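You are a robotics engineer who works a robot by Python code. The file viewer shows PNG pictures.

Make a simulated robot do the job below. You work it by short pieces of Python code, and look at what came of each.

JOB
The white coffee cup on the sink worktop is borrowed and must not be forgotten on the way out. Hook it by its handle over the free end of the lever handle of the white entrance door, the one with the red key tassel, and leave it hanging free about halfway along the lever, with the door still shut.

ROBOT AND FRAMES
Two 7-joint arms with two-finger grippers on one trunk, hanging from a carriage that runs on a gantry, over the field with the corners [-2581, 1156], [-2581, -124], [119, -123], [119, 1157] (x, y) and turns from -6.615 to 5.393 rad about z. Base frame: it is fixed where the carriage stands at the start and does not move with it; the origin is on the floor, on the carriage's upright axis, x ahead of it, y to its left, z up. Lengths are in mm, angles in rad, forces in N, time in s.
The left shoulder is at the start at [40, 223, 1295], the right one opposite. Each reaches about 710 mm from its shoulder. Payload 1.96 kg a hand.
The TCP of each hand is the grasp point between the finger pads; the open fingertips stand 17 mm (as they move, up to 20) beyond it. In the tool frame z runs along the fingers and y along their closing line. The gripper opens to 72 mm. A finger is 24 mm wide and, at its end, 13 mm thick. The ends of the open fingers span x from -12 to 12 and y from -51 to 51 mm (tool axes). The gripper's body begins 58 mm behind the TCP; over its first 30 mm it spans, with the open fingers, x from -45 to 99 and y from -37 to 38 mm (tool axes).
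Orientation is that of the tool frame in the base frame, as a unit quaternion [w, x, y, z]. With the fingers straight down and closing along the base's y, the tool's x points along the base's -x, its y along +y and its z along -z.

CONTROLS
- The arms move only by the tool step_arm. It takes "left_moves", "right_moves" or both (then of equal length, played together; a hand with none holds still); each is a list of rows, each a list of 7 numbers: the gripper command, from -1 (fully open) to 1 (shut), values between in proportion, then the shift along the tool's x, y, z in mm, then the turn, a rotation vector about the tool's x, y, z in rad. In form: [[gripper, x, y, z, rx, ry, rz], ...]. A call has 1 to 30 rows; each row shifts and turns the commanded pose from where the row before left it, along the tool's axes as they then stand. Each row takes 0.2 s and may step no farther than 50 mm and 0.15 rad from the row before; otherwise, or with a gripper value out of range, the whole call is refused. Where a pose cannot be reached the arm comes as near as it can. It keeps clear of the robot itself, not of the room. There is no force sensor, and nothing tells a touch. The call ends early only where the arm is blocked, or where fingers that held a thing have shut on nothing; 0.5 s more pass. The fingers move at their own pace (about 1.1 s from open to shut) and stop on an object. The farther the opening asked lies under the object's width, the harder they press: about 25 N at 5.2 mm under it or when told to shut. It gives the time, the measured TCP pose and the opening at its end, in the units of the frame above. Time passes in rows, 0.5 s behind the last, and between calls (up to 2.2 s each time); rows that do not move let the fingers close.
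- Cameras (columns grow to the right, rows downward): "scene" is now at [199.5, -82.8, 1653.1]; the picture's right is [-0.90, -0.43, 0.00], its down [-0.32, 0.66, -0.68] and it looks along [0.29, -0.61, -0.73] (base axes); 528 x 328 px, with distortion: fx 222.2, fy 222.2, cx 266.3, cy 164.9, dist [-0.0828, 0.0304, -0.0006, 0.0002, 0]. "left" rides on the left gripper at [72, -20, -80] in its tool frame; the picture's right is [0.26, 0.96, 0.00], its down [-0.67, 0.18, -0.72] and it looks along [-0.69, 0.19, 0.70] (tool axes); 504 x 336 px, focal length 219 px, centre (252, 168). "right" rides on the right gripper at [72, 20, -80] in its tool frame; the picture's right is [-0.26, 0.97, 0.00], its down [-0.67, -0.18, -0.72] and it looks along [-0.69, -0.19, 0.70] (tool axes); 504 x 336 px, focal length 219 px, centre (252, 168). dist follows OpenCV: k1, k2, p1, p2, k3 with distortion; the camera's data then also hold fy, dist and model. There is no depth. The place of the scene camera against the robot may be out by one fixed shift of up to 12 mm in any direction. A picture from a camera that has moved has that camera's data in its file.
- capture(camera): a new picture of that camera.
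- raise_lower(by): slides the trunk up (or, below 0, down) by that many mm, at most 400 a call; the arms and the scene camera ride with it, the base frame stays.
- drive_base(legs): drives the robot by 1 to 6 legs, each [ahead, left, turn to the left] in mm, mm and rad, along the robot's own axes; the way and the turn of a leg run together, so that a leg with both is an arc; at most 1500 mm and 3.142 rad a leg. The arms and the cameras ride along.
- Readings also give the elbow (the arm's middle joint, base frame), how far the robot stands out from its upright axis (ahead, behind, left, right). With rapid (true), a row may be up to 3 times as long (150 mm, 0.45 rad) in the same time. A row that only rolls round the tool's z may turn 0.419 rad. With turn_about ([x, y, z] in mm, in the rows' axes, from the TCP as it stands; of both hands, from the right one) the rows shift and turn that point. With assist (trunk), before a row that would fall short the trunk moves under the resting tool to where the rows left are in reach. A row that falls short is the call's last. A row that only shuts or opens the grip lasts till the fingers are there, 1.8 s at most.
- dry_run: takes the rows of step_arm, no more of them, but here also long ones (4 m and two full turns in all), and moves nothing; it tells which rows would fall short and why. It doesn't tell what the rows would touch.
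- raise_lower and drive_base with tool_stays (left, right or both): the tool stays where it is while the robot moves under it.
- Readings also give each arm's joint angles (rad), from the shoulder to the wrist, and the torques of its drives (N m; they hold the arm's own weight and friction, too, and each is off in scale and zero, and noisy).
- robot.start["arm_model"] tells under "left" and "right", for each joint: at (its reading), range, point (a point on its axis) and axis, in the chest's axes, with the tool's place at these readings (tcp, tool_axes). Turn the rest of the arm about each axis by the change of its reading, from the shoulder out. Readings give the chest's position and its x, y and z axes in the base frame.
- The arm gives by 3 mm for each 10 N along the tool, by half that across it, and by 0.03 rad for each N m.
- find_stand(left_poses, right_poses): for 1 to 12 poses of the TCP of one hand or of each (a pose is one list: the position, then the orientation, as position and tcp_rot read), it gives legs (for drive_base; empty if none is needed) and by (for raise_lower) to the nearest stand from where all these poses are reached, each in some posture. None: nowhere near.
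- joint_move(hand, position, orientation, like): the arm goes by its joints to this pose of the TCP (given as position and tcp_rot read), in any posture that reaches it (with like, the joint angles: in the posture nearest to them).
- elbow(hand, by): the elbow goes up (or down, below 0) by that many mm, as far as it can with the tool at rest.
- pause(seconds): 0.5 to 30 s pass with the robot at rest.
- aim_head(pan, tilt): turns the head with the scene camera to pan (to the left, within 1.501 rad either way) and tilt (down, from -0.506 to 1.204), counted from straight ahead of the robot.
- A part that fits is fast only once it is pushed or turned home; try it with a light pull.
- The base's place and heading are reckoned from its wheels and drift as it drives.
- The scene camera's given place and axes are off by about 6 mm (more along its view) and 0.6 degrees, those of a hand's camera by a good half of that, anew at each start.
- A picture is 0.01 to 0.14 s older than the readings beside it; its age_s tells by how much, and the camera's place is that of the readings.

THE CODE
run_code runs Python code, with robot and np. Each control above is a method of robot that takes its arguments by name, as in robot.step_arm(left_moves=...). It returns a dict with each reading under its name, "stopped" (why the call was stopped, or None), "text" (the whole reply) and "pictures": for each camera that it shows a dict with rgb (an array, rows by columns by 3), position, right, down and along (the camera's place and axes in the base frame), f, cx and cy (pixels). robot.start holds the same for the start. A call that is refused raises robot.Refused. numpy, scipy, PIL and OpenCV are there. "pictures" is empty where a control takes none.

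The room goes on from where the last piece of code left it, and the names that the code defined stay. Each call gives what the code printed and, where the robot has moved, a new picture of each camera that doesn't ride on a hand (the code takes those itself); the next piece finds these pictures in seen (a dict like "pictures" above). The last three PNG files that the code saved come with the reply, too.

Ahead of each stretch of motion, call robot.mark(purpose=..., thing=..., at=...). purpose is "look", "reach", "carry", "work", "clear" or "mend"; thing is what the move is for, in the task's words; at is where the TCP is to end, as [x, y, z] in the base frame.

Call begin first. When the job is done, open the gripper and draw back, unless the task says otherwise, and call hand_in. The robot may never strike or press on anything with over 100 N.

Request:
begin()

```text
The code runs in /workdir/runs/start0.
clock: 0.0
left_position: [252.8, -28.8, 1288.9]
left_tcp_rot: [0.0, 0.0, 1.0, 0.0]
left_opening: 71.8
left_joint angles: [2.67, -0.005, 1.363, 1.744, 1.058, -1.037, 0.347]
left_joint torques: [5.21, 6.07, 2.83, -3.34, 0.01, -0.07, -0.04]
left_elbow: [162.8, 195.4, 1524.1]
right_position: [317.8, -361.2, 1284.3]
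right_tcp_rot: [0.0, 0.001, 1.0, 0.0]
right_opening: 72.0
right_joint angles: [2.861, -0.178, -0.838, 1.894, -0.731, -1.072, -0.133]
right_joint torques: [7.99, -1.71, -2.24, -4.75, -0.06, 0.1, 0.01]
right_elbow: [131.3, -196.9, 1539.0]
trunk travel left (down, up): [-778.0, 62.0]
robot x, y, heading: [1.3, -0.4, -0.007]
stands out: [363.0, 94.0, 277.0, 412.0]
chest position: [0.7, 0.7, 1295.6]
chest axes: [[1.0, 0.0, 0.0], [0.0, 1.0, 0.0], [0.0, 0.0, 1.0]]
head pan, tilt: [-1.126, 0.82]
at 0 s; pictures: scene
```

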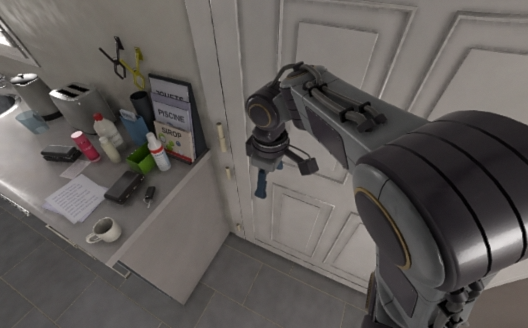

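```python
from PIL import Image
import json
print(robot.start.keys())
print(robot.start['arm_model'])
def save(p,name,s=2):
    im=Image.fromarray(np.asarray(p['rgb']).astype(np.uint8))
    im=im.resize((im.width*s,im.height*s),Image.LANCZOS); im.save(name)
P={}
for c in ['scene','left','right']:
    r=robot.capture(camera=c)
    p=r['pictures'][c]; P[c]=p
    print({k:v for k,v in p.items() if k!='rgb'})
    save(p,c+'0.png',3 if c=='scene' else 2)
print(r['text'])
```

```text
dict_keys(['stopped', 'text', 'clock', 'left_position', 'left_tcp_rot', 'left_opening', 'left_joint angles', 'left_joint torques', 'left_elbow', 'right_position', 'right_tcp_rot', 'right_opening', 'right_joint angles', 'right_joint torques', 'right_elbow', 'trunk travel left (down, up)', 'robot x, y, heading', 'stands out', 'chest position', 'chest axes', 'head pan, tilt', 'pictures', 'arm_model'])
{'left': {'at': [2.66966, -0.00524, 1.3631, 1.74376, 1.05767, -1.03638, 0.34767], 'range': [[-1.15192, 2.96706], [-0.40143, 2.56563], [-2.56563, 2.56563], [0.03491, 2.51327], [-1.46608, 1.46608], [-2.00713, 2.00713], [-3.00197, 3.00197]], 'point': [[40.0, 157.9, 0.0], [40.0, 222.7, 0.0], [75.5, 222.3, 69.7], [163.5, 194.2, 229.4], [197.3, -7.1, 202.3], [253.4, -27.5, 166.9], [253.4, -27.5, 111.9]], 'axis': [[0.0, -1.0, 0.0], [-0.8907, 0.0, 0.4546], [-0.4546, 0.0052, -0.8907], [0.8721, 0.2062, -0.4438], [0.479, -0.1736, 0.8605], [-0.3406, -0.9402, -0.0001], [0.0001, -0.0001, 1.0]], 'slides': [False, False, False, False, False, False, False], 'tcp': [253.4, -27.4, -6.1], 'tool_axes': [[-1.0, -0.0001, 0.0001], [-0.0001, 1.0, 0.0001], [-0.0001, 0.0001, -1.0]]}, 'right': {'at': [2.86007, -0.17733, -0.83723, 1.89298, -0.73077, -1.07146, -0.13299], 'range': [[-1.15192, 2.96706], [-0.40143, 2.56563], [-2.56563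, 2.56563], [0.03491, 2.51327], [-1.46608, 1.46608], [-2.00713, 2.00713], [-3.00197, 3.00197]], 'point': [[40.0, -157.9, 0.0], [40.0, -222.7, 0.0], [61.4, -208.9, 73.9], [130.1, -197.0, 244.8], [257.1, -351.7, 196.4], [317.5, -359.9, 163.2], [317.5, -359.9, 108.2]], 'axis': [[0.0, -1.0, 0.0], [0.9607, 0.0, -0.2777], [0.2734, 0.1763, 0.9456], [0.6807, 0.6591, -0.3197], [-0.4745, 0.0643, -0.8779], [-0.1344, -0.9909, 0.0001], [0.0, -0.0001, -1.0]], 'slides': [False, False, False, False, False, False, False], 'tcp': [317.5, -359.9, -9.8], 'tool_axes': [[-1.0, 0.0018, 0.0], [0.0018, 1.0, -0.0001], [0.0, -0.0001, -1.0]]}}
{'position': array([ 199.5,  -82.8, 1653.1]), 'right': array([-0.9025, -0.4306,  0.    ]), 'down': array([-0.3151,  0.6606, -0.6814]), 'along': array([ 0.2934, -0.615 , -0.7319]), 'f': 222.2, 'cx': 266.3, 'cy': 164.9, 'fy': 222.2, 'dist': array([-0.0828,  0.0304, -0.0006,  0.0002,  0.    ]), 'model': 'radial', 'age_s': 0.046}
{'position': array([ 182.5,  -46.5, 1368.3]), 'right': array([-2.625e-01,  9.649e-01,  5.000e-04]), 'down': array([0.6748, 0.1832, 0.7149]), 'along': array([ 0.6898,  0.188 , -0.6992]), 'f': 218.9, 'cx': 252.0, 'cy': 168.0, 'age_s': 0.035}
{'position': array([ 245.7, -340. , 1365. ]), 'right': array([2.645e-01, 9.644e-01, 5.000e-04]), 'down': array([ 0.6735, -0.1851,  0.7156]), 'along': array([ 0.6903, -0.1889, -0.6985]), 'f': 218.9, 'cx': 252.0, 'cy': 168.0, 'age_s': 0.023}
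taken
at 0 s; pictures: scene0.png, left0.png, right0.png
```

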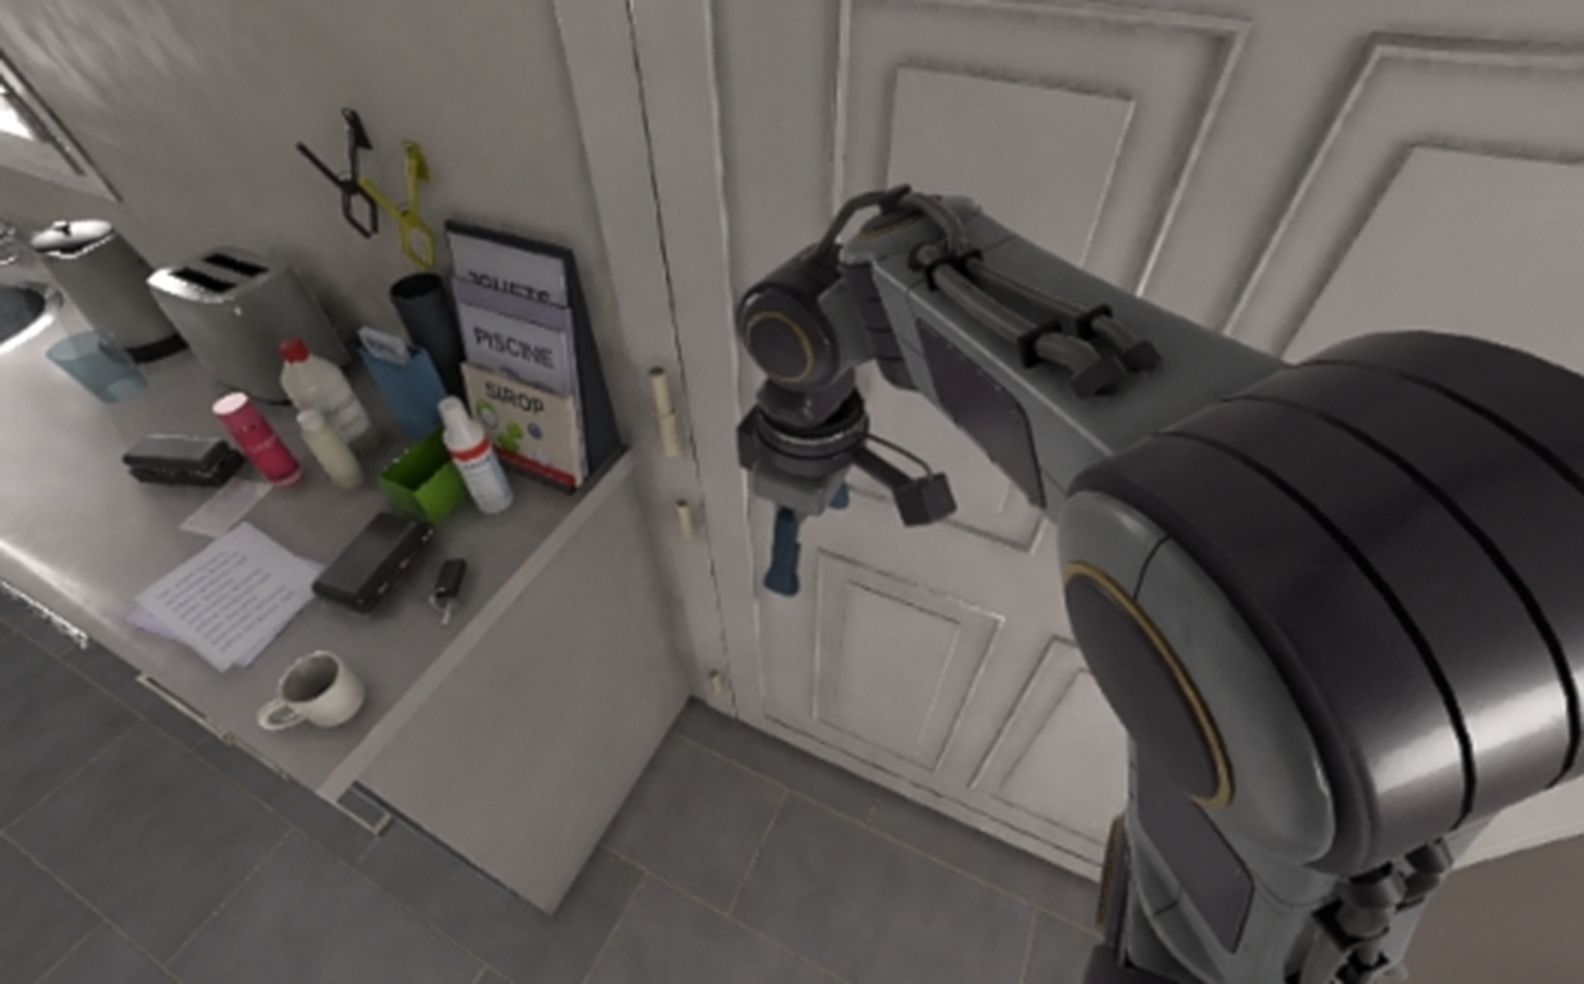

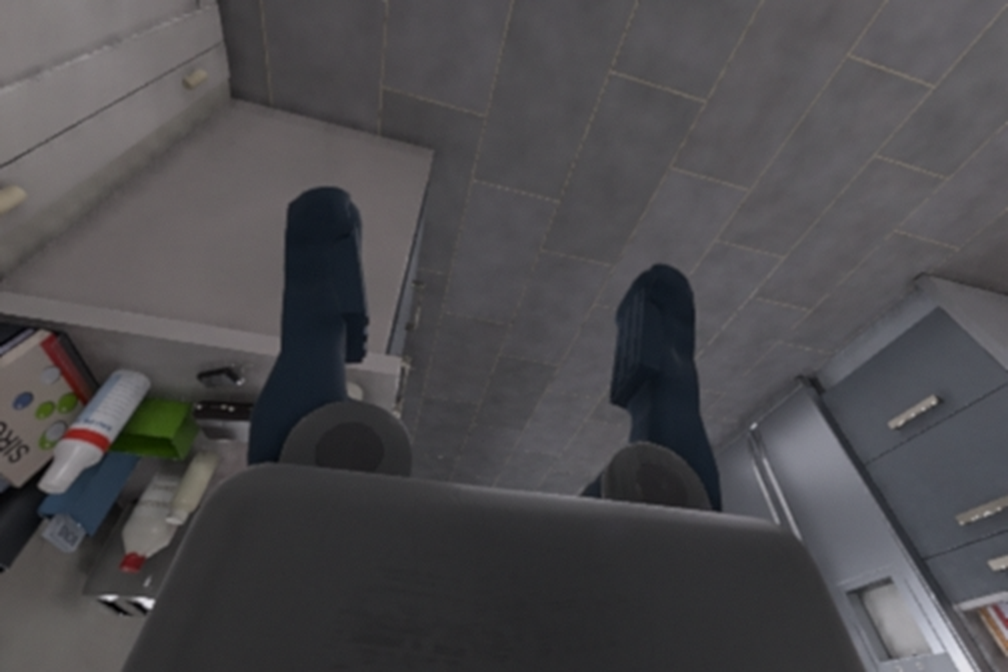

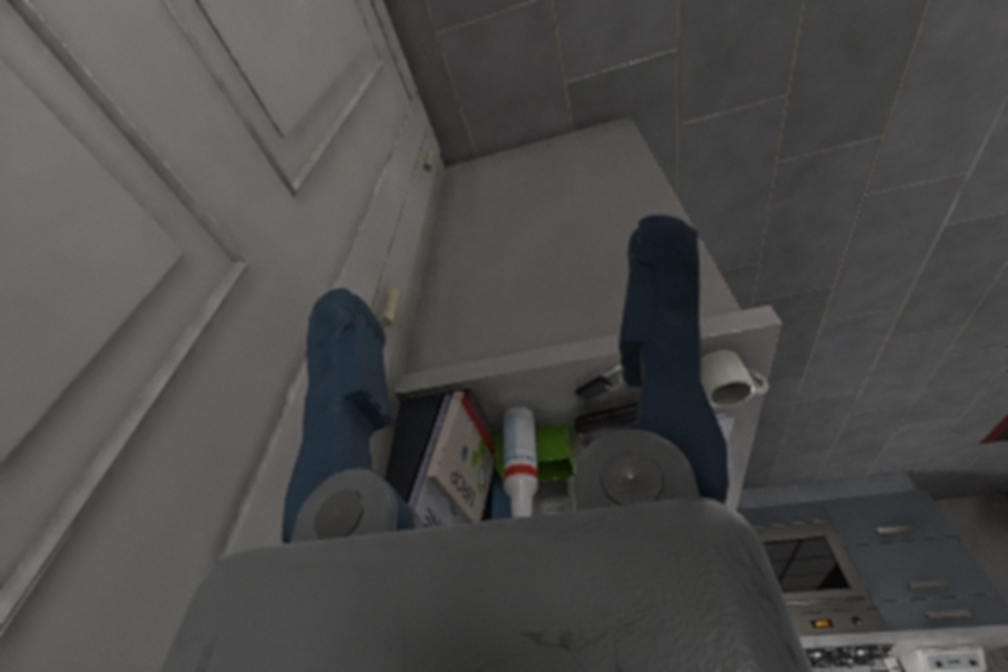

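```python
import cv2
from scipy.spatial.transform import Rotation as Rot
np.set_printoptions(precision=3,suppress=True,linewidth=160)
def Kmat(p): return np.array([[p['f'],0,p['cx']],[0,p.get('fy',p['f']),p['cy']],[0,0,1.]])
def Rc(p): return np.array([p['right'],p['down'],p['along']]).T
def ray(p,u,v):
    d=p.get('dist',None)
    if d is None: x=(u-p['cx'])/p['f']; y=(v-p['cy'])/p['f']
    else:
        x,y=cv2.undistortPointsIter(np.array([[[u,v]]],float),Kmat(p),np.array(d,float),None,None,(3,100,1e-9))[0,0]
    w=Rc(p)@np.array([x,y,1.]); return np.array(p['position'],float),w/np.linalg.norm(w)
def proj(p,X):
    X=np.atleast_2d(np.array(X,float)); Y=(X-np.array(p['position']))@Rc(p)
    d=p.get('dist',None); d=np.zeros(5) if d is None else np.array(d,float)
    return cv2.projectPoints(Y,np.zeros(3),np.zeros(3),Kmat(p),d)[0][:,0]
def hit(p,u,v,ax,val):
    o,d=ray(p,u,v); return o+d*(val-o[ax])/d[ax]
def tri(obs):
    A=np.zeros((3,3));b=np.zeros(3);R=[]
    for p,u,v in obs:
        o,d=ray(p,u,v); M=np.eye(3)-np.outer(d,d);A+=M;b+=M@o;R.append((o,M))
    X=np.linalg.solve(A,b); return X,[float(np.linalg.norm(M@(X-o))) for o,M in R]
def crop(p,box,name,s=10,pts=None,grid=True,gain=1.0):
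    from PIL import ImageDraw
    a=np.clip(np.asarray(p['rgb']).astype(float)*gain,0,255).astype(np.uint8)
    im=Image.fromarray(a).crop(box); im=im.resize((im.width*s,im.height*s),Image.BICUBIC)
    d=ImageDraw.Draw(im)
    st=10 if s>=6 else 20
    if grid:
        for u in range(-(-box[0]//st)*st,box[2],st):
            x=(u-box[0]+.5)*s; d.line([(x,0),(x,10)],fill=(255,255,0)); d.text((x+2,10),str(u),fill=(255,255,0))
        for v in range(-(-box[1]//st)*st,box[3],st):
            y=(v-box[1]+.5)*s; d.line([(0,y),(10,y)],fill=(255,255,0)); d.text((12,y-5),str(v),fill=(255,255,0))
    if pts is not None:
        for u,v in pts:
            x=(u-box[0]+.5)*s;y=(v-box[1]+.5)*s; d.ellipse([x-1,y-1,x+1,y+1],fill=(255,0,0))
    im.save(name)
def S(u,v,s): return ((u+.5)/s-.5,(v+.5)/s-.5)
sc,rt,lf=P['scene'],P['right'],P['left']
print('cup rim',tri([(sc,*S(308,677,3)),(rt,*S(732,393,2))]))
print('top corner',tri([(sc,*S(318,792,3)),(rt,*S(781,322,2)),(lf,*S(401,372,2))]))
print('floor corner',tri([(sc,*S(553,914,3)),(rt,*S(631,117,2)),(lf,*S(433,150,2))]))
print('floor corner wall',tri([(sc,*S(693,697,3)),(rt,*S(446,166,2)),(lf,*S(231,97,2))]))
print('hinge',tri([(sc,*S(684,517,3)),(rt,*S(390,308,2))]))
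print(hit(sc,*S(1090,880,3),2,0),hit(sc,*S(760,730,3),2,0))
crop(sc,(70,200,140,260),'a.png',14); crop(rt,(335,160,400,220),'b.png',14)
```

```text
cup rim (array([ 863.231, -149.9  ,  962.303]), [6.378711859676922, 6.378711859677029])
top corner (array([794.215, -64.699, 890.673]), [7.651503272067303, 4.448480757377626, 6.9201978645575])
floor corner (array([ 798.876, -107.965,    3.132]), [10.392242557280865, 3.16583174589924, 10.563185812715506])
floor corner wall (array([ 787.085, -679.574,   22.498]), [7.968569911747774, 2.598440156756782, 6.8292909194319655])
hinge (array([ 718.522, -692.985,  759.612]), [4.309050370909357, 4.309050370909189])
[-240.391 -682.58     0.   ] [ 600.116 -683.9      0.   ]
at 0 s; pictures: a.png, b.png
```

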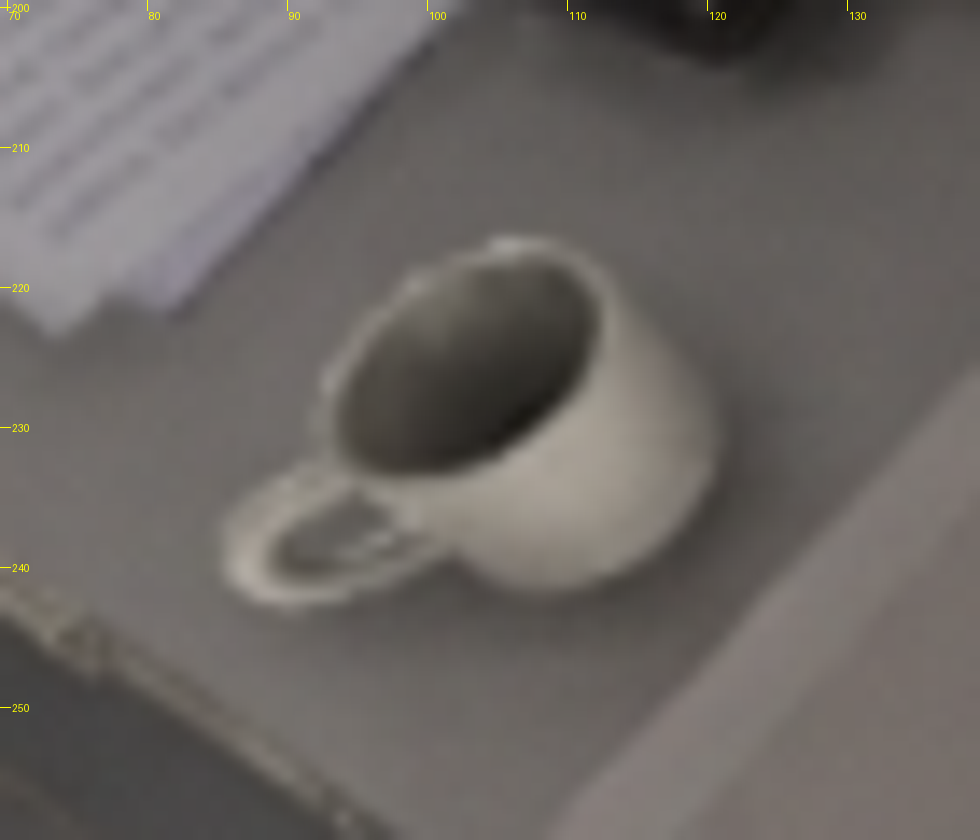

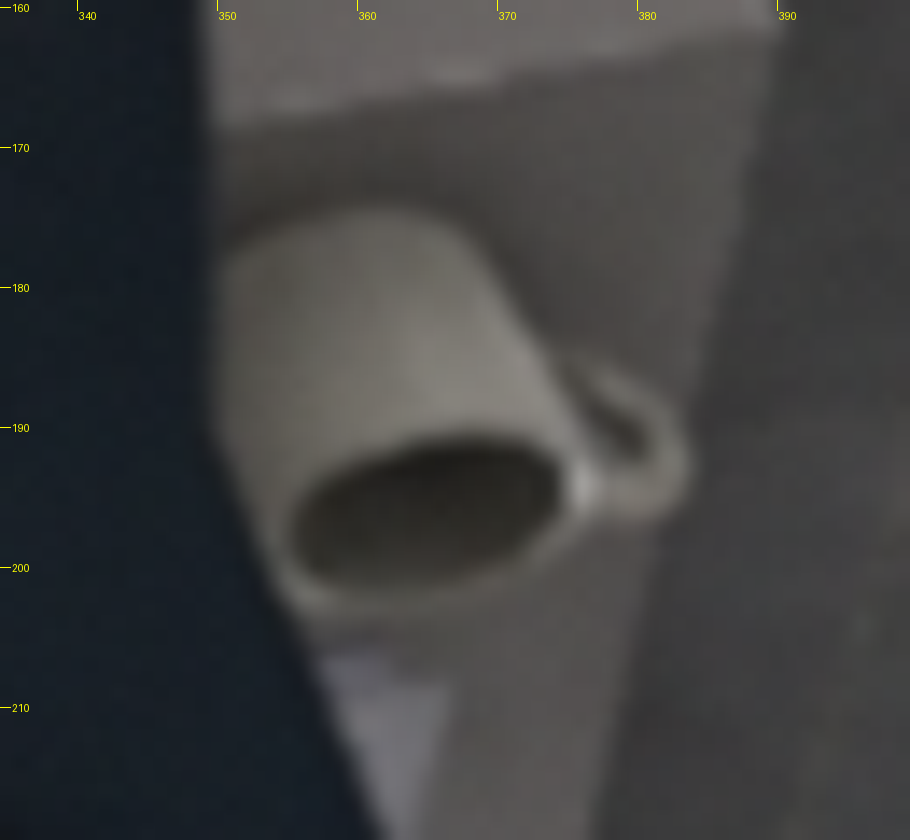

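```python
from scipy.optimize import least_squares
def C(box,s,x,y): return (box[0]+x/s-.5, box[1]+y/s-.5)
b1=(70,200);b2=(335,160)
rim_sc=[C(b1,14,*q) for q in [(520,237),(590,258),(618,320),(575,415),(500,470),(410,492),(335,470),(316,410),(345,335),(415,273)]]
rim_rt=[C(b2,14,*q) for q in [(597,485),(560,432),(470,418),(370,440),(290,490),(272,545),(305,605),(390,617),(490,595),(570,540)]]
for z in [940,950,960,970,980]:
    for p,pts in [(sc,rim_sc),(rt,rim_rt)]:
        X=np.array([hit(p,*q,2,z) for q in pts])[:,:2]
        f=least_squares(lambda a:np.linalg.norm(X-a[:2],axis=1)-a[2],[*X.mean(0),35])
        print(z,f.x,np.std(f.fun),end=' | ')
    print()
print(hit(sc,*C(b1,14,225,555),2,945),hit(rt,*C(b2,14,690,470),2,945))
AM=robot.start['arm_model']
def fk(h,q,full=False):
    m=AM[h]; R=np.eye(3); t=np.zeros(3); pts=[]
    for i in range(7):
        a=np.array(m['axis'][i]); a=a/np.linalg.norm(a); p=np.array(m['point'][i])
        pts.append(R@p+t)
        Ri=Rot.from_rotvec(a*(q[i]-m['at'][i])).as_matrix()
        t=R@(p-Ri@p)+t; R=R@Ri
    T=R@np.array(m['tcp'])+t; Rt=R@np.array(m['tool_axes']).T
    return (T,Rt,pts) if full else (T,Rt)
def Rz(a): return Rot.from_rotvec([0,0,a]).as_matrix()
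def Ry(a): return Rot.from_rotvec([0,a,0]).as_matrix()
def Rx(a): return Rot.from_rotvec([a,0,0]).as_matrix()
def q2R(q): return Rot.from_quat([q[1],q[2],q[3],q[0]]).as_matrix()
def R2q(R):
    x,y,z,w=Rot.from_matrix(R).as_quat(); return [float(w),float(x),float(y),float(z)]
def ik(h,pos,R,base,q0,w=3):
    bx,by,th,cz=base
    pc=Rz(-th)@(np.array(pos)-[bx,by,cz]); Rc_=Rz(-th)@R
    rg=np.array(AM[h]['range']); q0=np.array(q0)
    def f(q):
        T,Rt=fk(h,q); return np.r_[T-pc,200*Rot.from_matrix(Rt@Rc_.T).as_rotvec(),w*(q-q0)*np.array([1,1,1,1,1,1,.1])]
    s=least_squares(f,np.clip(q0,rg[:,0]+.06,rg[:,1]-.06),bounds=(rg[:,0]+.05,rg[:,1]-.05))
    return s.x,np.linalg.norm(s.fun[:6])
R0=np.diag([-1.,1,-1])
for lean in [0.2,0.35,0.5]:
    Rg=Ry(-lean)@R0
    print(lean,Rg[:,2],robot.find_stand(left_poses=[[865,-185,950]+R2q(Rg)])['text'])
    for base in [(115,-60,-1.35,1295),(115,-60,-1.35,1150),(115,-100,-1.1,1150)]:
        print(base,ik('left',[865,-185,950],Rg,base,AM['left']['at']))
```

```text
940 [ 890.203 -157.002   37.05 ] 0.7885631959020687 | 940 [ 889.34  -139.428   37.033] 1.2871909710905476 | 
950 [ 880.517 -155.962   36.53 ] 0.7775049544786751 | 950 [ 874.196 -144.147   36.162] 1.2569041247119648 | 
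960 [ 870.831 -154.921   36.011] 0.7664467130552882 | 960 [ 859.051 -148.866   35.29 ] 1.2266172783333837 | 
970 [ 861.145 -153.881   35.491] 0.7553884716318966 | 970 [ 843.907 -153.586   34.419] 1.1963304319547716 | 
980 [ 851.459 -152.84    34.972] 0.7443302302084984 | 980 [ 828.762 -158.305   33.548] 1.16604358557618 | 
[895.255 -92.968 945.   ] [877.281 -87.482 945.   ]
0.2 [ 0.199  0.    -0.98 ] legs: [[119.2, -119.5, 0.0], [0.0, 0.0, -1.571]]
by: -200.0
(115, -60, -1.35, 1295) (array([ 1.215,  1.039,  0.378,  0.303,  0.187, -0.883,  0.107]), np.float64(1.5852718541715052))
(115, -60, -1.35, 1150) (array([ 2.045,  1.061,  0.058,  0.546,  0.869, -0.854, -0.477]), np.float64(0.2805638973690643))
(115, -100, -1.1, 1150) (array([ 1.856,  0.775,  0.039,  0.501,  0.583, -1.002, -0.205]), np.float64(0.463792216765791))
0.35 [ 0.343  0.    -0.939] legs: [[119.2, -119.5, 0.0], [0.0, 0.0, -1.571]]
by: -200.0
(115, -60, -1.35, 1295) (array([ 1.438,  1.147,  0.604,  0.615,  0.566, -0.429, -0.278]), np.float64(0.207925063604496))
(115, -60, -1.35, 1150) (array([ 2.273,  1.228,  0.369,  0.753,  1.111, -0.269, -0.675]), np.float64(0.059713895956055335))
(115, -100, -1.1, 1150) (array([ 1.979,  0.881,  0.381,  0.696,  0.915, -0.517, -0.485]), np.float64(0.14800434751857852))
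0.5 [ 0.479  0.    -0.878] legs: [[119.2, -119.5, 0.0], [0.0, 0.0, -1.571]]
by: -200.0
(115, -60, -1.35, 1295) (array([ 1.594,  1.234,  0.548,  0.867,  0.553, -0.103, -0.264]), np.float64(0.08928822569791091))
(115, -60, -1.35, 1150) (array([ 2.433,  1.439,  0.585,  0.978,  1.188,  0.22 , -0.741]), np.float64(0.22994327016132246))
(115, -100, -1.1, 1150) (array([ 2.124,  1.   ,  0.434,  0.973,  0.915, -0.157, -0.445]), np.float64(0.05086886885373315))
at 0 s; pictures: scene
```

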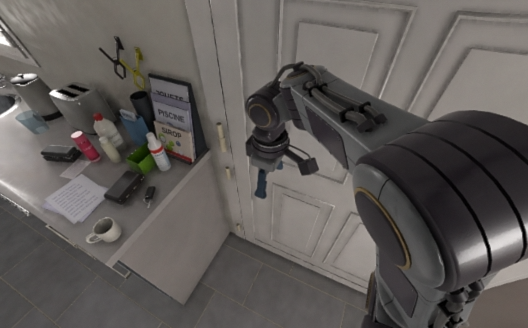

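```python
robot.mark(purpose='reach',thing='white coffee cup',at=[860,-185,950])
r=robot.drive_base(legs=[[166,0,-1.45]])
print(r['text'])
def cap(c):
    return robot.capture(camera=c)['pictures'][c]
P1={c:cap(c) for c in ['scene','left','right']}
r1=r
for c in P1: save(P1[c],c+'1.png',3 if c=='scene' else 2)
```

```text
clock: 4.0
left_position: [114.8, -355.3, 1289.9]
left_tcp_rot: [0.0, 0.665, 0.747, 0.001]
left_opening: 71.8
left_joint angles: [2.67, -0.005, 1.363, 1.744, 1.058, -1.037, 0.347]
left_joint torques: [4.83, 6.77, 2.95, -3.4, -0.03, -0.05, -0.02]
left_elbow: [322.7, -240.4, 1523.0]
right_position: [-207.6, -456.7, 1285.6]
right_tcp_rot: [0.0, 0.667, 0.745, 0.0]
right_opening: 72.0
right_joint angles: [2.861, -0.176, -0.838, 1.894, -0.731, -1.072, -0.133]
right_joint torques: [7.74, -2.34, -2.09, -4.76, -0.04, 0.06, 0.04]
right_elbow: [-69.4, -249.0, 1537.9]
trunk travel left (down, up): [-778.0, 62.0]
robot x, y, heading: [111.5, -97.3, -1.457]
stands out: [363.0, 94.0, 277.0, 412.0]
chest position: [113.2, -100.3, 1294.4]
chest axes: [[0.1141, -0.9935, 0.0001], [0.9935, 0.1141, 0.0], [0.0, 0.0, 1.0]]
head pan, tilt: [-1.126, 0.82]
at 4 s; pictures: scene, scene1.png, left1.png, right1.png
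```

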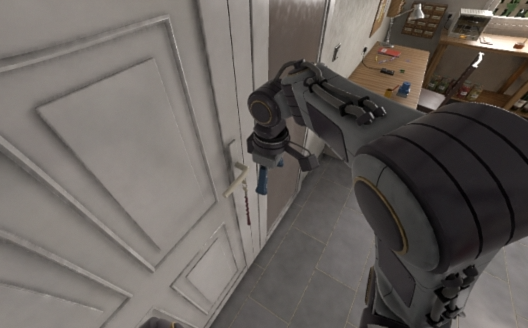

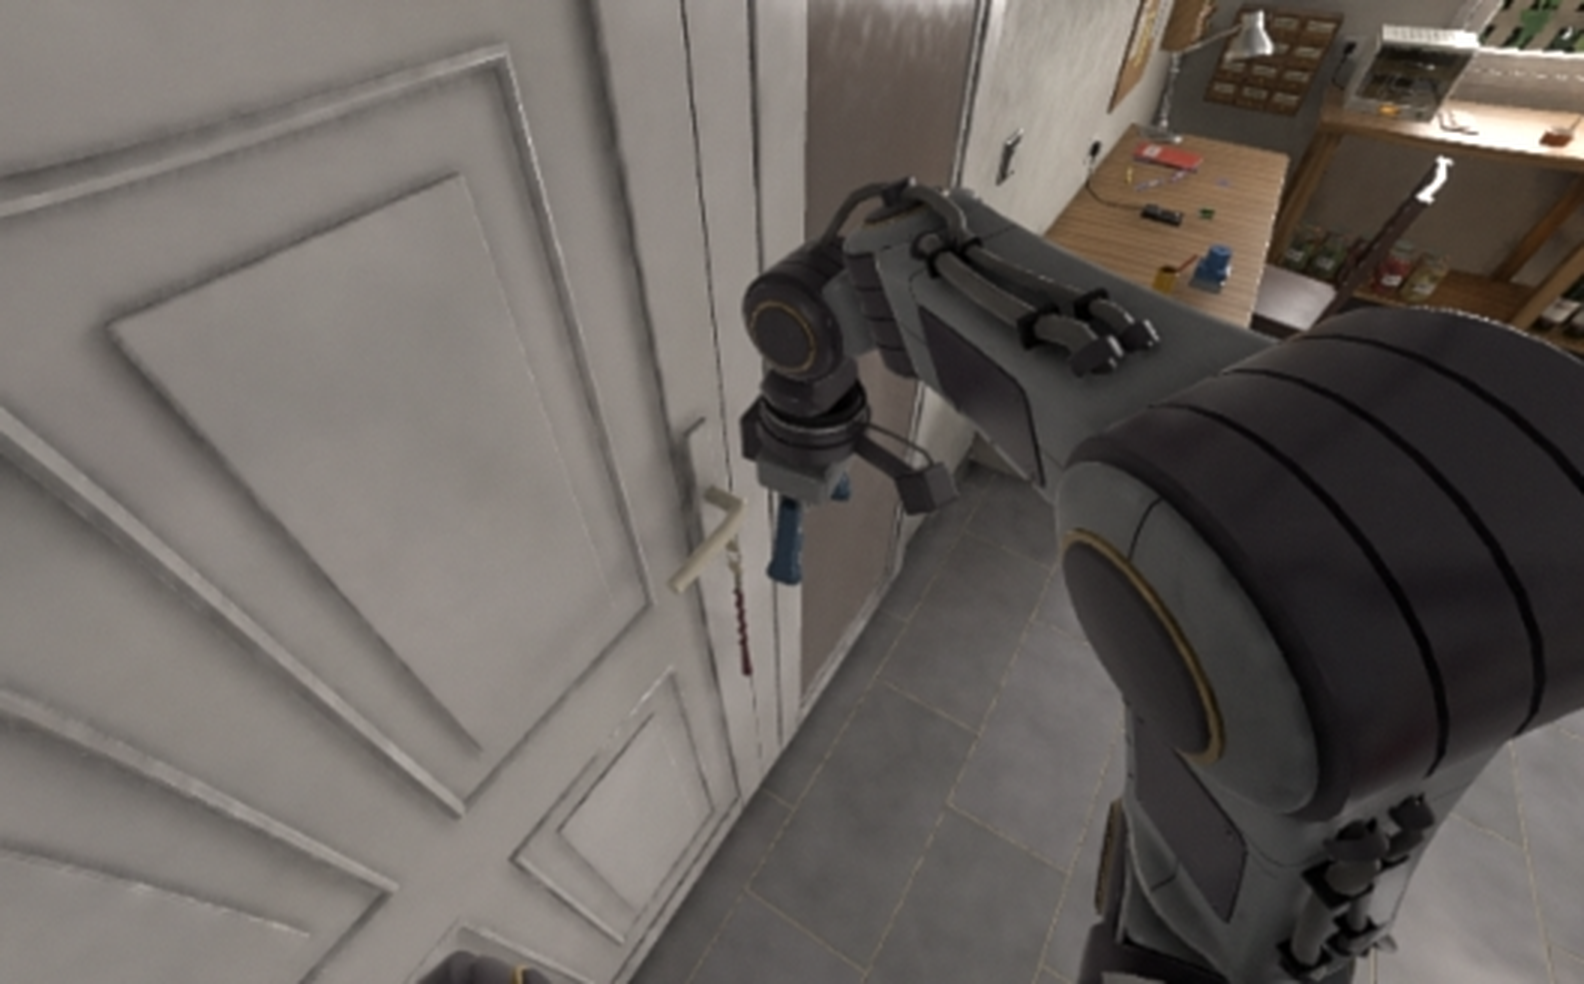

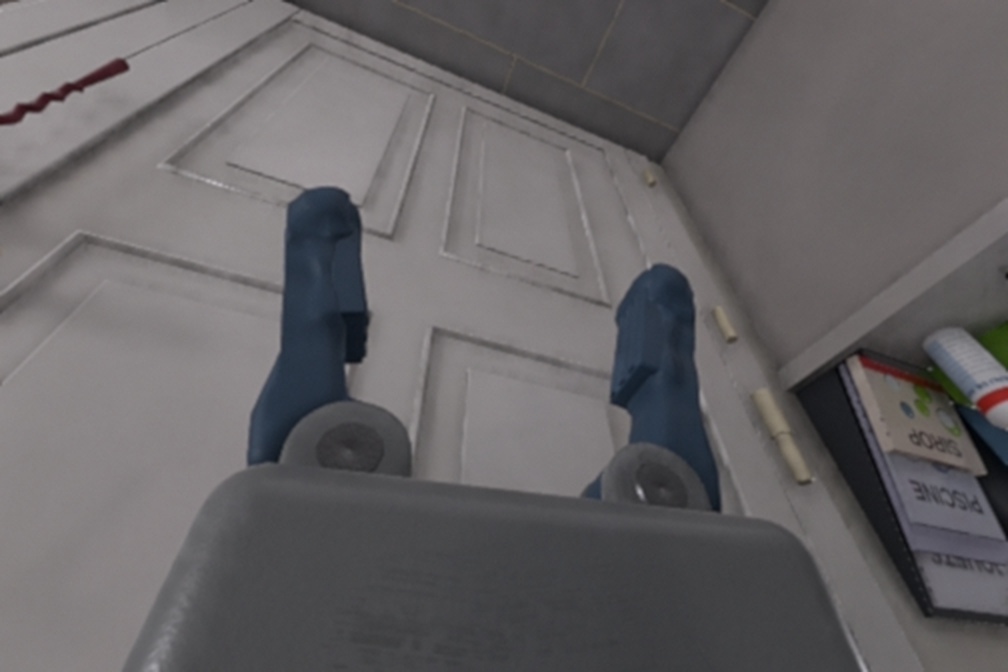

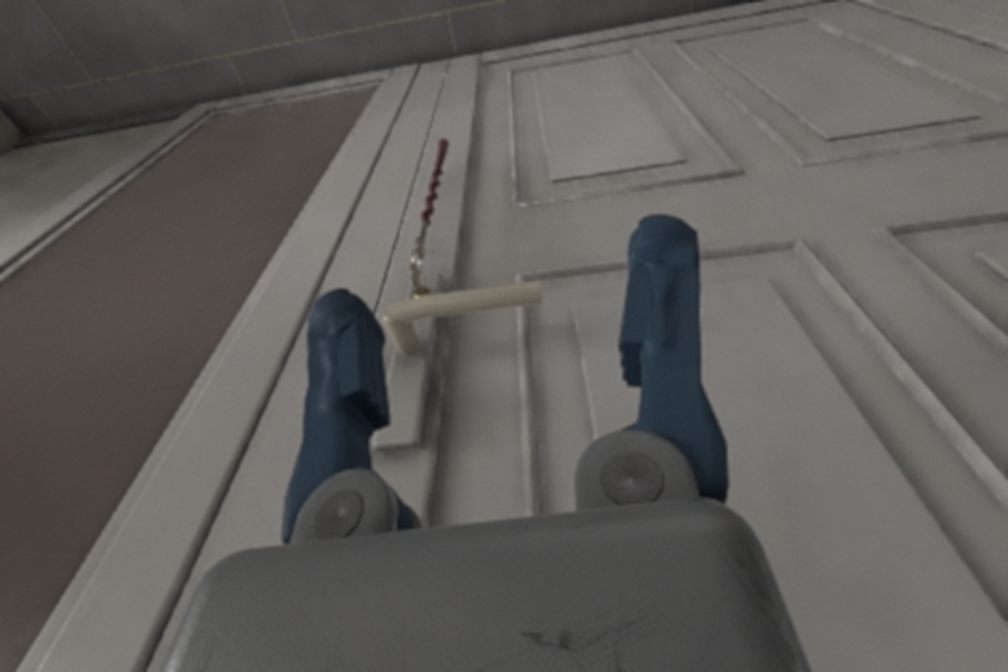

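```python
def capn(c,n=4):
    ps=[cap(c) for _ in range(n)]; p=dict(ps[-1]); p['rgb']=np.mean([q['rgb'].astype(float) for q in ps],0); return p
P1['scene']=capn('scene');P1['right']=capn('right')
crop(P1['scene'],(205,130,275,230),'a.png',10,gain=1.3); crop(P1['right'],(175,120,285,230),'b.png',10,gain=1.5)
```

```text
at 4 s; pictures: a.png, b.png
```

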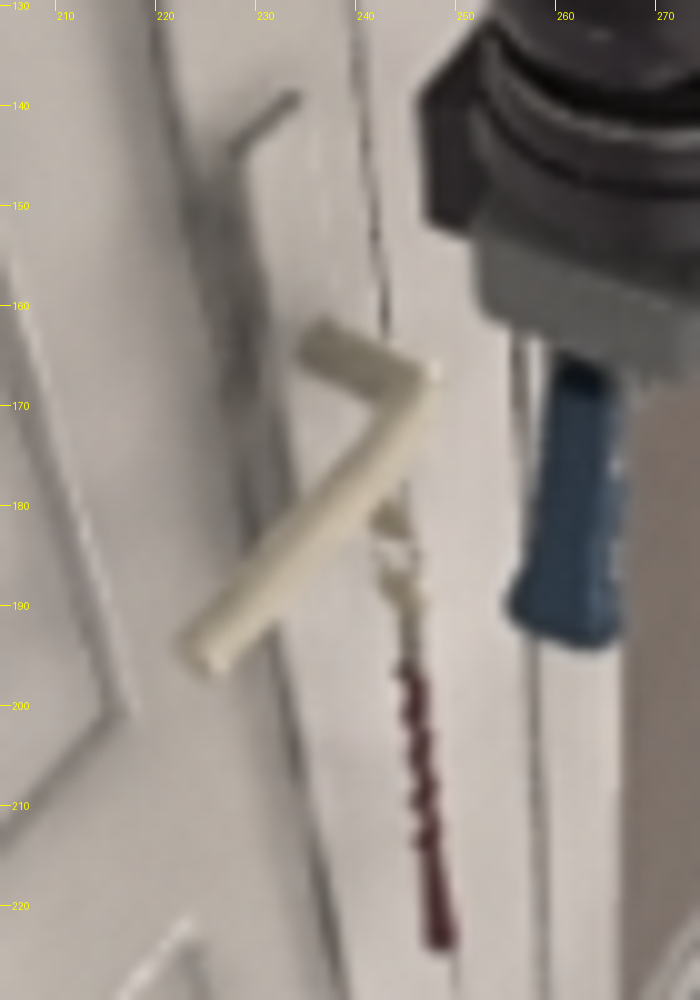

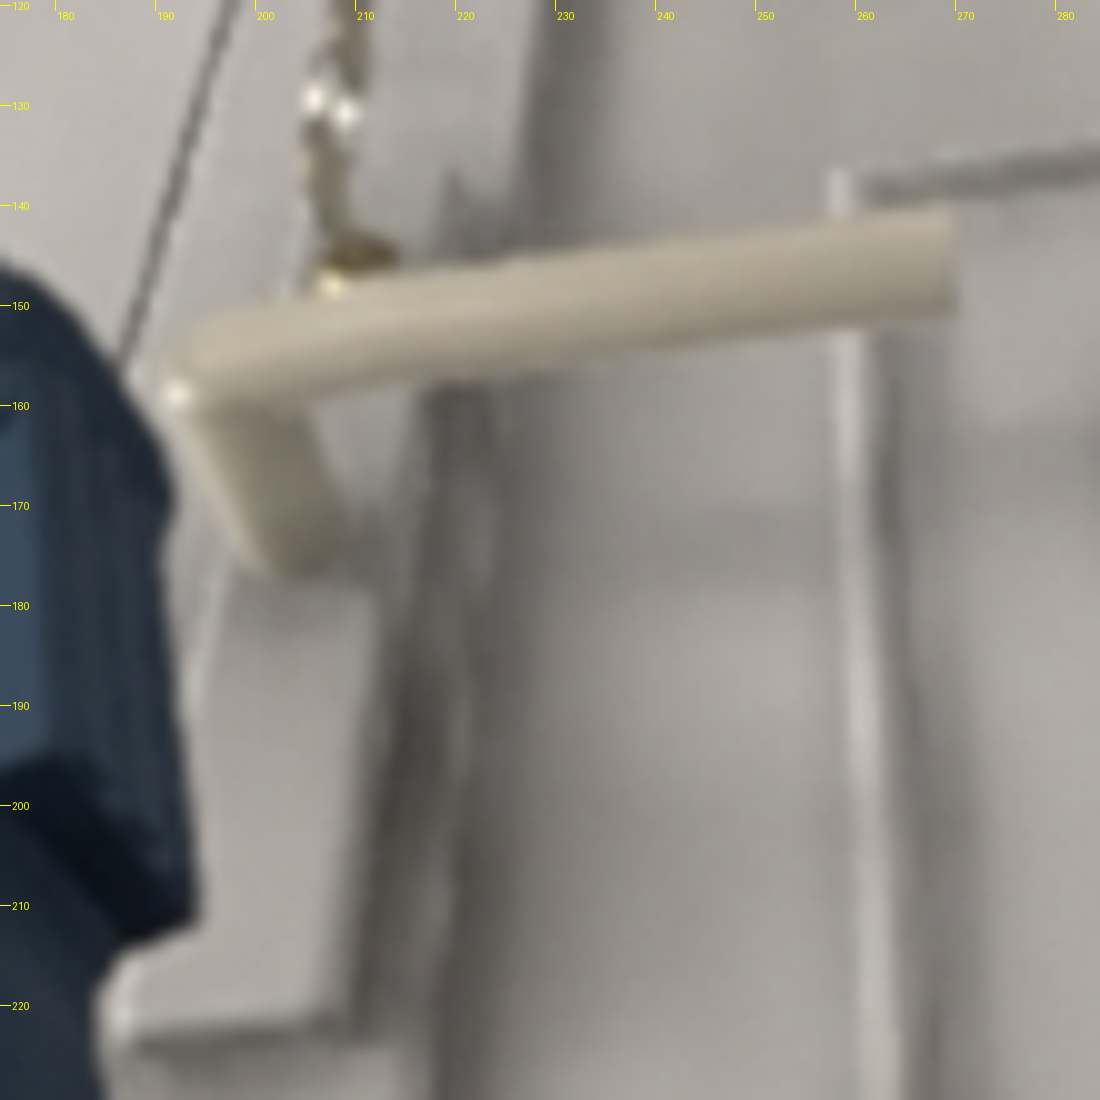

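```python
s1,rr1=P1['scene'],P1['right']
B1=(205,130);B2=(175,120)
for n,a,b in [('tip',(203,655),(955,262)),('bend',(412,385),(222,362)),('root',(316,345),(298,540)),('plate top right',(238,160),(335,1015)),('panel corner',(122,712),(840,178))]:
    print(n,tri([(s1,*C(B1,10,*a)),(rr1,*C(B2,10,*b))]))
print('tassel',tri([(s1,*C(B1,10,440,948)),(rr1,*S(444,141,2)),(P1['left'],*S(126,65,2))]))
print(rr1['position'],s1['position'])
```

```text
tip (array([-205.226, -614.164, 1099.513]), [7.5061939001168625, 7.506193900116671])
bend (array([-344.087, -640.666, 1072.11 ]), [9.074918905964658, 9.074918905964468])
root (array([-340.825, -681.002, 1076.65 ]), [6.289440763538327, 6.289440763538336])
plate top right (array([-319.516, -684.199, 1180.767]), [5.3470476062220245, 5.347047606222211])
panel corner (array([-231.968, -696.957,  967.694]), [8.366742345936002, 8.366742345936046])
tassel (array([-332.046, -640.885,  682.562]), [11.635749645634242, 7.033073827026058, 5.15313641730933])
[-196.3 -381.8 1365.6] [  53.7 -307.8 1653.1]
at 4 s; pictures: none, as the robot has not moved
```

```python
from scipy.interpolate import CubicSpline
from scipy.spatial.transform import Slerp, RotationSpline
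def pose(r,h='left'): return np.array(r[h+'_position'],float),q2R(r[h+'_tcp_rot'])
def path(wps,n,ease=0.6,ts=None):
    ps=np.array([w[0] for w in wps],float); Rs=Rot.from_matrix(np.array([w[1] for w in wps]))
    if ts is None:
        d=[max(np.linalg.norm(ps[i+1]-ps[i]),333*(Rs[i].inv()*Rs[i+1]).magnitude(),1e-3) for i in range(len(ps)-1)]
        ts=np.r_[0,np.cumsum(d)]/np.sum(d)
    u=np.linspace(0,1,n+1); s=np.clip((1-ease)*u+ease*(1-np.cos(np.pi*u))/2,0,ts[-1])
    return CubicSpline(ts,ps,bc_type='natural')(s),(RotationSpline(ts,Rs)(s) if len(ps)>2 else Slerp(ts,Rs)(s)).as_matrix()
def rows(ps,Rs,g):
    n=len(ps)-1; g=np.broadcast_to(g,(n,)); out=[]
    for i in range(n):
        out.append([float(g[i])]+[float(x) for x in np.r_[Rs[i].T@(ps[i+1]-ps[i]),Rot.from_matrix(Rs[i].T@Rs[i+1]).as_rotvec()]])
    a=np.array(out); print('max step',np.linalg.norm(a[:,1:4],axis=1).max().round(1),np.linalg.norm(a[:,4:],axis=1).max().round(3))
    return out
def G(mm): return 1-2*mm/72
def Rdown(a):
    x=np.array([np.cos(a),np.sin(a),0]); z=np.array([0,0,-1.]); return np.array([x,np.cross(z,x),z]).T
p0,Rl0=pose(r1)
camt=Rl0.T@(P1['left']['position']-p0); camR=Rl0.T@Rc(P1['left']); print(camt,camR)
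def vcam(p,R):
    M=R@camR; return dict(position=np.array(p)+R@camt,right=M[:,0],down=M[:,1],along=M[:,2],f=218.9,cx=252.,cy=168.)
Rg=Rdown(1.47)
W=[(p0,Rl0),([420,-440,1265],Rdown(1.6)),([650,-300,1235],Rdown(1.53)),([735,-85,1205],Rg)]
ps,Rs=path(W,24); rw=rows(ps,Rs,np.linspace(-1,G(36),24))
print(robot.dry_run(left_moves=rw)['text'])
q=np.array(r1['left_joint angles'])
for p,R in zip(ps[::2],Rs[::2]):
    q,e=ik('left',p,R,(113,-100,-1.457,1295),q); print(p,q,round(e,1))
for p in [[735,-85,1055],[830,-148,1010],[830,-148,950]]:
    q,e=ik('left',p,Rg,(113,-100,-1.457,1145),q); print(p,q,round(e,1))
for p in [[735,-85,1205],[735,-85,1055],[790,-115,1030],[830,-148,1010],[830,-148,950]]:
    print(p,proj(vcam(p,Rg),[[863,-151,963],[870,-87,945]]).round().tolist())
```

```text
[ 73.351 -17.622 -79.229] [[ 0.261 -0.673 -0.692]
 [ 0.965  0.184  0.185]
 [ 0.002 -0.716  0.698]]
max step 47.6 0.012
left hand would fall short: row 15, 16, 17, 18, 19, 20, 21, 22, 23, 24 (row 15: joint 1, 5 at its end (1 is at the shoulder); short by 41.0 mm and 0.017 rad; another posture of the arm reaches the last pose; with assist the robot looks for a place from which the rows are in reach)
[ 114.8 -355.3 1289.9] [ 2.672 -0.007  1.36   1.738  1.061 -1.042  0.343] 0.0
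[ 148.995 -371.697 1287.375] [ 2.658  0.081  1.298  1.788  1.089 -1.017  0.236] 0.0
[ 198.724 -394.444 1283.66 ] [ 2.648  0.192  1.193  1.824  1.136 -0.984  0.055] 0.0
[ 262.476 -419.335 1278.735] [ 2.644  0.31   1.05   1.819  1.204 -0.945 -0.199] 0.0
[ 337.891 -438.282 1272.506] [ 2.648  0.428  0.882  1.77   1.283 -0.897 -0.506] 0.0
[ 421.916 -439.753 1264.814] [ 2.674  0.561  0.707  1.704  1.367 -0.84  -0.833] 0.0
[ 509.432 -413.901 1255.614] [ 2.778  0.7    0.47   1.661  1.416 -0.787 -1.152] 0.0
[ 589.173 -363.969 1245.407] [ 2.917  0.766  0.146  1.583  1.416 -0.785 -1.48 ] 6.5
[ 650.175 -299.759 1234.963] [ 2.917  0.749 -0.177  1.379  1.416 -0.904 -1.871] 25.9
[ 688.511 -232.189 1225.091] [ 2.917  0.771 -0.473  1.211  1.416 -1.036 -2.216] 38.8
[ 711.502 -170.167 1216.495] [ 2.917  0.826 -0.734  1.06   1.416 -1.169 -2.513] 46.4
[ 725.901 -119.949 1209.696] [ 2.917  0.903 -0.949  0.917  1.416 -1.294 -2.75 ] 48.7
[ 735.  -85. 1205.] [ 2.917  0.978 -1.11   0.796  1.416 -1.402 -2.914] 47.8
[735, -85, 1055] [ 2.917  0.978 -1.11   0.796  1.416 -1.402 -2.914] 47.8
[830, -148, 1010] [ 2.801  1.108 -0.798  0.702  1.009 -1.145 -2.413] 0.0
[830, -148, 950] [ 2.84   1.224 -0.735  0.756  0.959 -0.964 -2.359] 0.0
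[735, -85, 1205] [[326.0, 92.0], [346.0, 45.0]]
[735, -85, 1055] [[358.0, 159.0], [394.0, 97.0]]
[790, -115, 1030] [[326.0, 146.0], [365.0, 64.0]]
[830, -148, 1010] [[297.0, 121.0], [342.0, 2.0]]
[830, -148, 950] [[314.0, 191.0], [392.0, 35.0]]
at 4 s; pictures: scene
```

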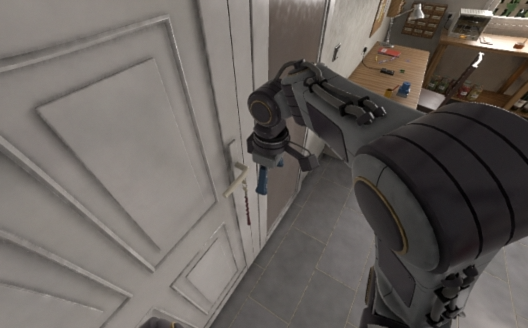

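```python
rg=np.array(AM['left']['range']); rng=np.random.default_rng(0)
def sols(p,R,base,n=25):
    out=[]
    for i in range(n):
        q,e=ik('left',p,R,base,rng.uniform(rg[:,0],rg[:,1]),w=0.5)
        if e<0.5:
            el=Rz(base[2])@fk('left',q,True)[2][3]+[base[0],base[1],base[3]]
            out.append((q,el,np.min(np.r_[q-rg[:,0],rg[:,1]-q])))
    out.sort(key=lambda a:a[0][2]); last=None
    for q,el,m in out:
        if last is None or np.abs(q-last).max()>0.35: print('  ',q,el.round(),round(m,2)); last=q
def Rhang(a): return Rx(-a)@Rdown(-np.pi/2)
print(Rhang(1.2))
for cz in [1295,1200]:
    print('pick',cz); sols([830,-148,950],Rg,(113,-100,-1.457,cz))
print('hang'); sols([-245,-597,1045],Rhang(1.2),(-250,-100,-1.457,1295))
print('hang'); sols([-245,-597,1045],Rhang(1.2),(-150,-100,-2.0,1295))
print('hang'); sols([-245,-597,1045],Rhang(1.2),(-250,-100,-1.457,1200))
```

```text
[[ 0.    -1.     0.   ]
 [-0.362 -0.    -0.932]
 [ 0.932  0.    -0.362]]
pick 1295
   [ 0.217  1.204 -2.051  0.085  0.703  1.207  2.197] [ 592. -113. 1229.] 0.05
   [ 0.639  1.12  -2.013  0.085 -0.701  1.207  0.882] [ 590. -150. 1229.] 0.05
   [ 0.19   0.874 -1.818  0.676  0.174  1.565  1.688] [ 558. -124. 1152.] 0.44
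   [ 1.559  1.367 -0.163  0.653 -0.282 -0.896 -1.359] [ 599. -133. 1267.] 0.62
   [ 1.61   1.406  0.091  0.67   0.208 -0.897 -1.783] [ 599. -131. 1269.] 0.63
   [ 1.329  1.409  0.525  0.58   0.468 -0.896 -2.016] [ 598. -133. 1258.] 0.54
   [ 0.618  1.332  0.565  0.239 -0.726 -1.001 -0.928] [ 590. -111. 1219.] 0.2
   [ 1.263  1.405  0.614  0.555  0.51  -0.897 -2.056] [ 597. -134. 1256.] 0.52
   [ 0.957  1.339  0.991  0.372  0.689 -0.937 -2.235] [ 592. -145. 1235.] 0.34
pick 1200
   [ 0.266  0.974 -2.126  0.824 -0.709  1.88   0.978] [ 571. -136. 1081.] 0.13
   [ 0.223  0.915 -1.975  0.943 -0.327  1.889  1.288] [ 564. -130. 1067.] 0.12
   [ 0.256  0.908 -1.769  0.944  0.32   1.889  1.783] [ 564. -130. 1067.] 0.12
   [ 2.329  1.209 -1.178  0.807 -0.744 -0.892 -1.014] [ 596. -142. 1239.] 0.64
   [ 2.781  1.232 -0.948  0.931  0.39  -0.928 -1.903] [ 595. -124. 1255.] 0.19
   [ 1.65   1.34   0.459  0.267  1.182 -0.986 -2.658] [ 596. -159. 1181.] 0.23
   [-0.685  1.959  1.98   0.9   -0.508 -0.919 -1.21 ] [ 594. -142. 1251.] 0.47
   [-0.339  1.873  2.284  0.878  0.582 -0.911 -2.057] [ 596. -122. 1248.] 0.28
hang
   [ 1.577 -0.183  0.996  1.384  0.826  1.085  2.952] [ -65. -373. 1282.] 0.05
   [1.374 0.025 1.213 1.457 0.382 1.25  2.27 ] [ -15. -369. 1234.] 0.43
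   [ 1.15   0.102  1.322  1.463 -0.319  1.258  1.464] [   2. -349. 1182.] 0.5
   [ 0.352 -0.273  2.266  1.377 -0.855  0.607 -0.116] [-103. -225. 1071.] 0.13
hang
   [ 1.765 -0.351  0.548  1.493  1.373  0.608 -2.207] [-158. -404. 1318.] 0.05
   [ 1.243  0.315  1.087  1.608 -0.912  1.699  1.282] [ -11. -469. 1201.] 0.31
   [ 1.219  0.381  1.218  1.668 -0.491  1.681  1.58 ] [   5. -471. 1199.] 0.33
   [1.033 0.281 1.805 1.533 1.237 1.727 2.785] [ -16. -453. 1169.] 0.22
   [ 0.271 -0.264  2.516  1.533 -1.237  0.46  -0.356] [ -77. -274. 1063.] 0.05
hang
   [ 2.056 -0.351  0.864  1.556  1.017  0.696 -2.827] [-108. -344. 1295.] 0.05
   [ 1.679 -0.068  1.328  1.524  1.148  1.072  2.952] [ -39. -375. 1221.] 0.05
   [ 1.061  0.1    1.647  1.624 -0.635  1.368  0.815] [   1. -343. 1074.] 0.5
   [ 1.128  0.146  1.647  1.657 -0.285  1.393  1.167] [  13. -349. 1090.] 0.55
   [ 1.028  0.075  1.66   1.605 -0.758  1.349  0.677] [  -7. -340. 1067.] 0.48
   [1.34  0.099 1.664 1.601 0.785 1.344 2.224] [   3. -369. 1143.] 0.5
   [ 0.504 -0.347  2.251  1.536 -1.102  0.841 -0.404] [-118. -256. 1000.] 0.05
at 4 s; pictures: none, as the robot has not moved
```

```python
W=[(p0,Rl0),([390,-410,1190],Rdown(1.6)),([620,-290,1105],Rdown(1.53)),([720,-110,1075],Rg)]
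ps,Rs=path(W,23); rw=rows(ps,Rs,np.linspace(-1,G(36),23))
print(robot.dry_run(left_moves=rw)['text'])
q=np.array(r1['left_joint angles'])
for p,R in zip(ps[1::2],Rs[1::2]):
    q,e=ik('left',p,R,(113,-100,-1.457,1295),q); print(p,q,round(e,1))
ps2,Rs2=path([W[-1],([800,-120,1030],Rg),([830,-148,995],Rg),([830,-148,950],Rg)],7)
print(robot.dry_run(left_moves=rw+rows(ps2,Rs2,0))['text'])
```

```text
max step 46.8 0.012
left hand would fall short: row 15, 16, 17, 18, 19, 20, 21, 22, 23 (row 15: joint 1, 5 at its end (1 is at the shoulder); short by 43.0 mm and 0.017 rad; another posture of the arm reaches the last pose; with assist the robot looks for a place from which the rows are in reach)
[ 129.235 -360.393 1284.729] [ 2.657  0.037  1.342  1.781  1.064 -1.016  0.319] 0.0
[ 169.884 -374.411 1270.157] [ 2.622  0.153  1.277  1.883  1.074 -0.948  0.234] 0.0
[ 225.214 -391.512 1250.26 ] [ 2.59   0.299  1.17   1.976  1.1   -0.862  0.083] 0.0
[ 293.155 -406.6   1225.646] [ 2.567  0.467  1.024  2.037  1.144 -0.758 -0.137] 0.0
[ 370.841 -411.419 1197.117] [ 2.561  0.659  0.853  2.058  1.205 -0.638 -0.412] 0.0
[ 454.285 -396.745 1165.917] [ 2.6    0.891  0.666  2.047  1.292 -0.503 -0.728] 0.0
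[ 534.806 -360.837 1135.744] [ 2.756  1.152  0.429  1.991  1.416 -0.356 -1.079] 0.0
[ 602.309 -308.832 1111.16 ] [ 2.917  1.204  0.087  1.81   1.416 -0.329 -1.41 ] 21.6
[ 650.75 -248.88 1094.84] [ 2.917  0.62  -0.886  1.971  0.218 -0.529 -1.3  ] 0.2
[ 683.361 -190.939 1085.006] [ 2.917  0.663 -1.136  1.905  0.059 -0.542 -1.451] 0.0
[ 705.573 -143.157 1078.855] [ 2.917  0.72  -1.323  1.827 -0.069 -0.567 -1.552] 0.0
[ 720. -110. 1075.] [ 2.917  0.774 -1.447  1.753 -0.166 -0.592 -1.603] 0.0
max step 37.9 0.0
left hand would fall short: row 15, 16, 17, 18, 19, 20, 21, 22, 23 (row 15: joint 1, 5 at its end (1 is at the shoulder); short by 43.0 mm and 0.017 rad; another posture of the arm reaches the last pose; with assist the robot looks for a place from which the rows are in reach)
at 4 s; pictures: scene
```

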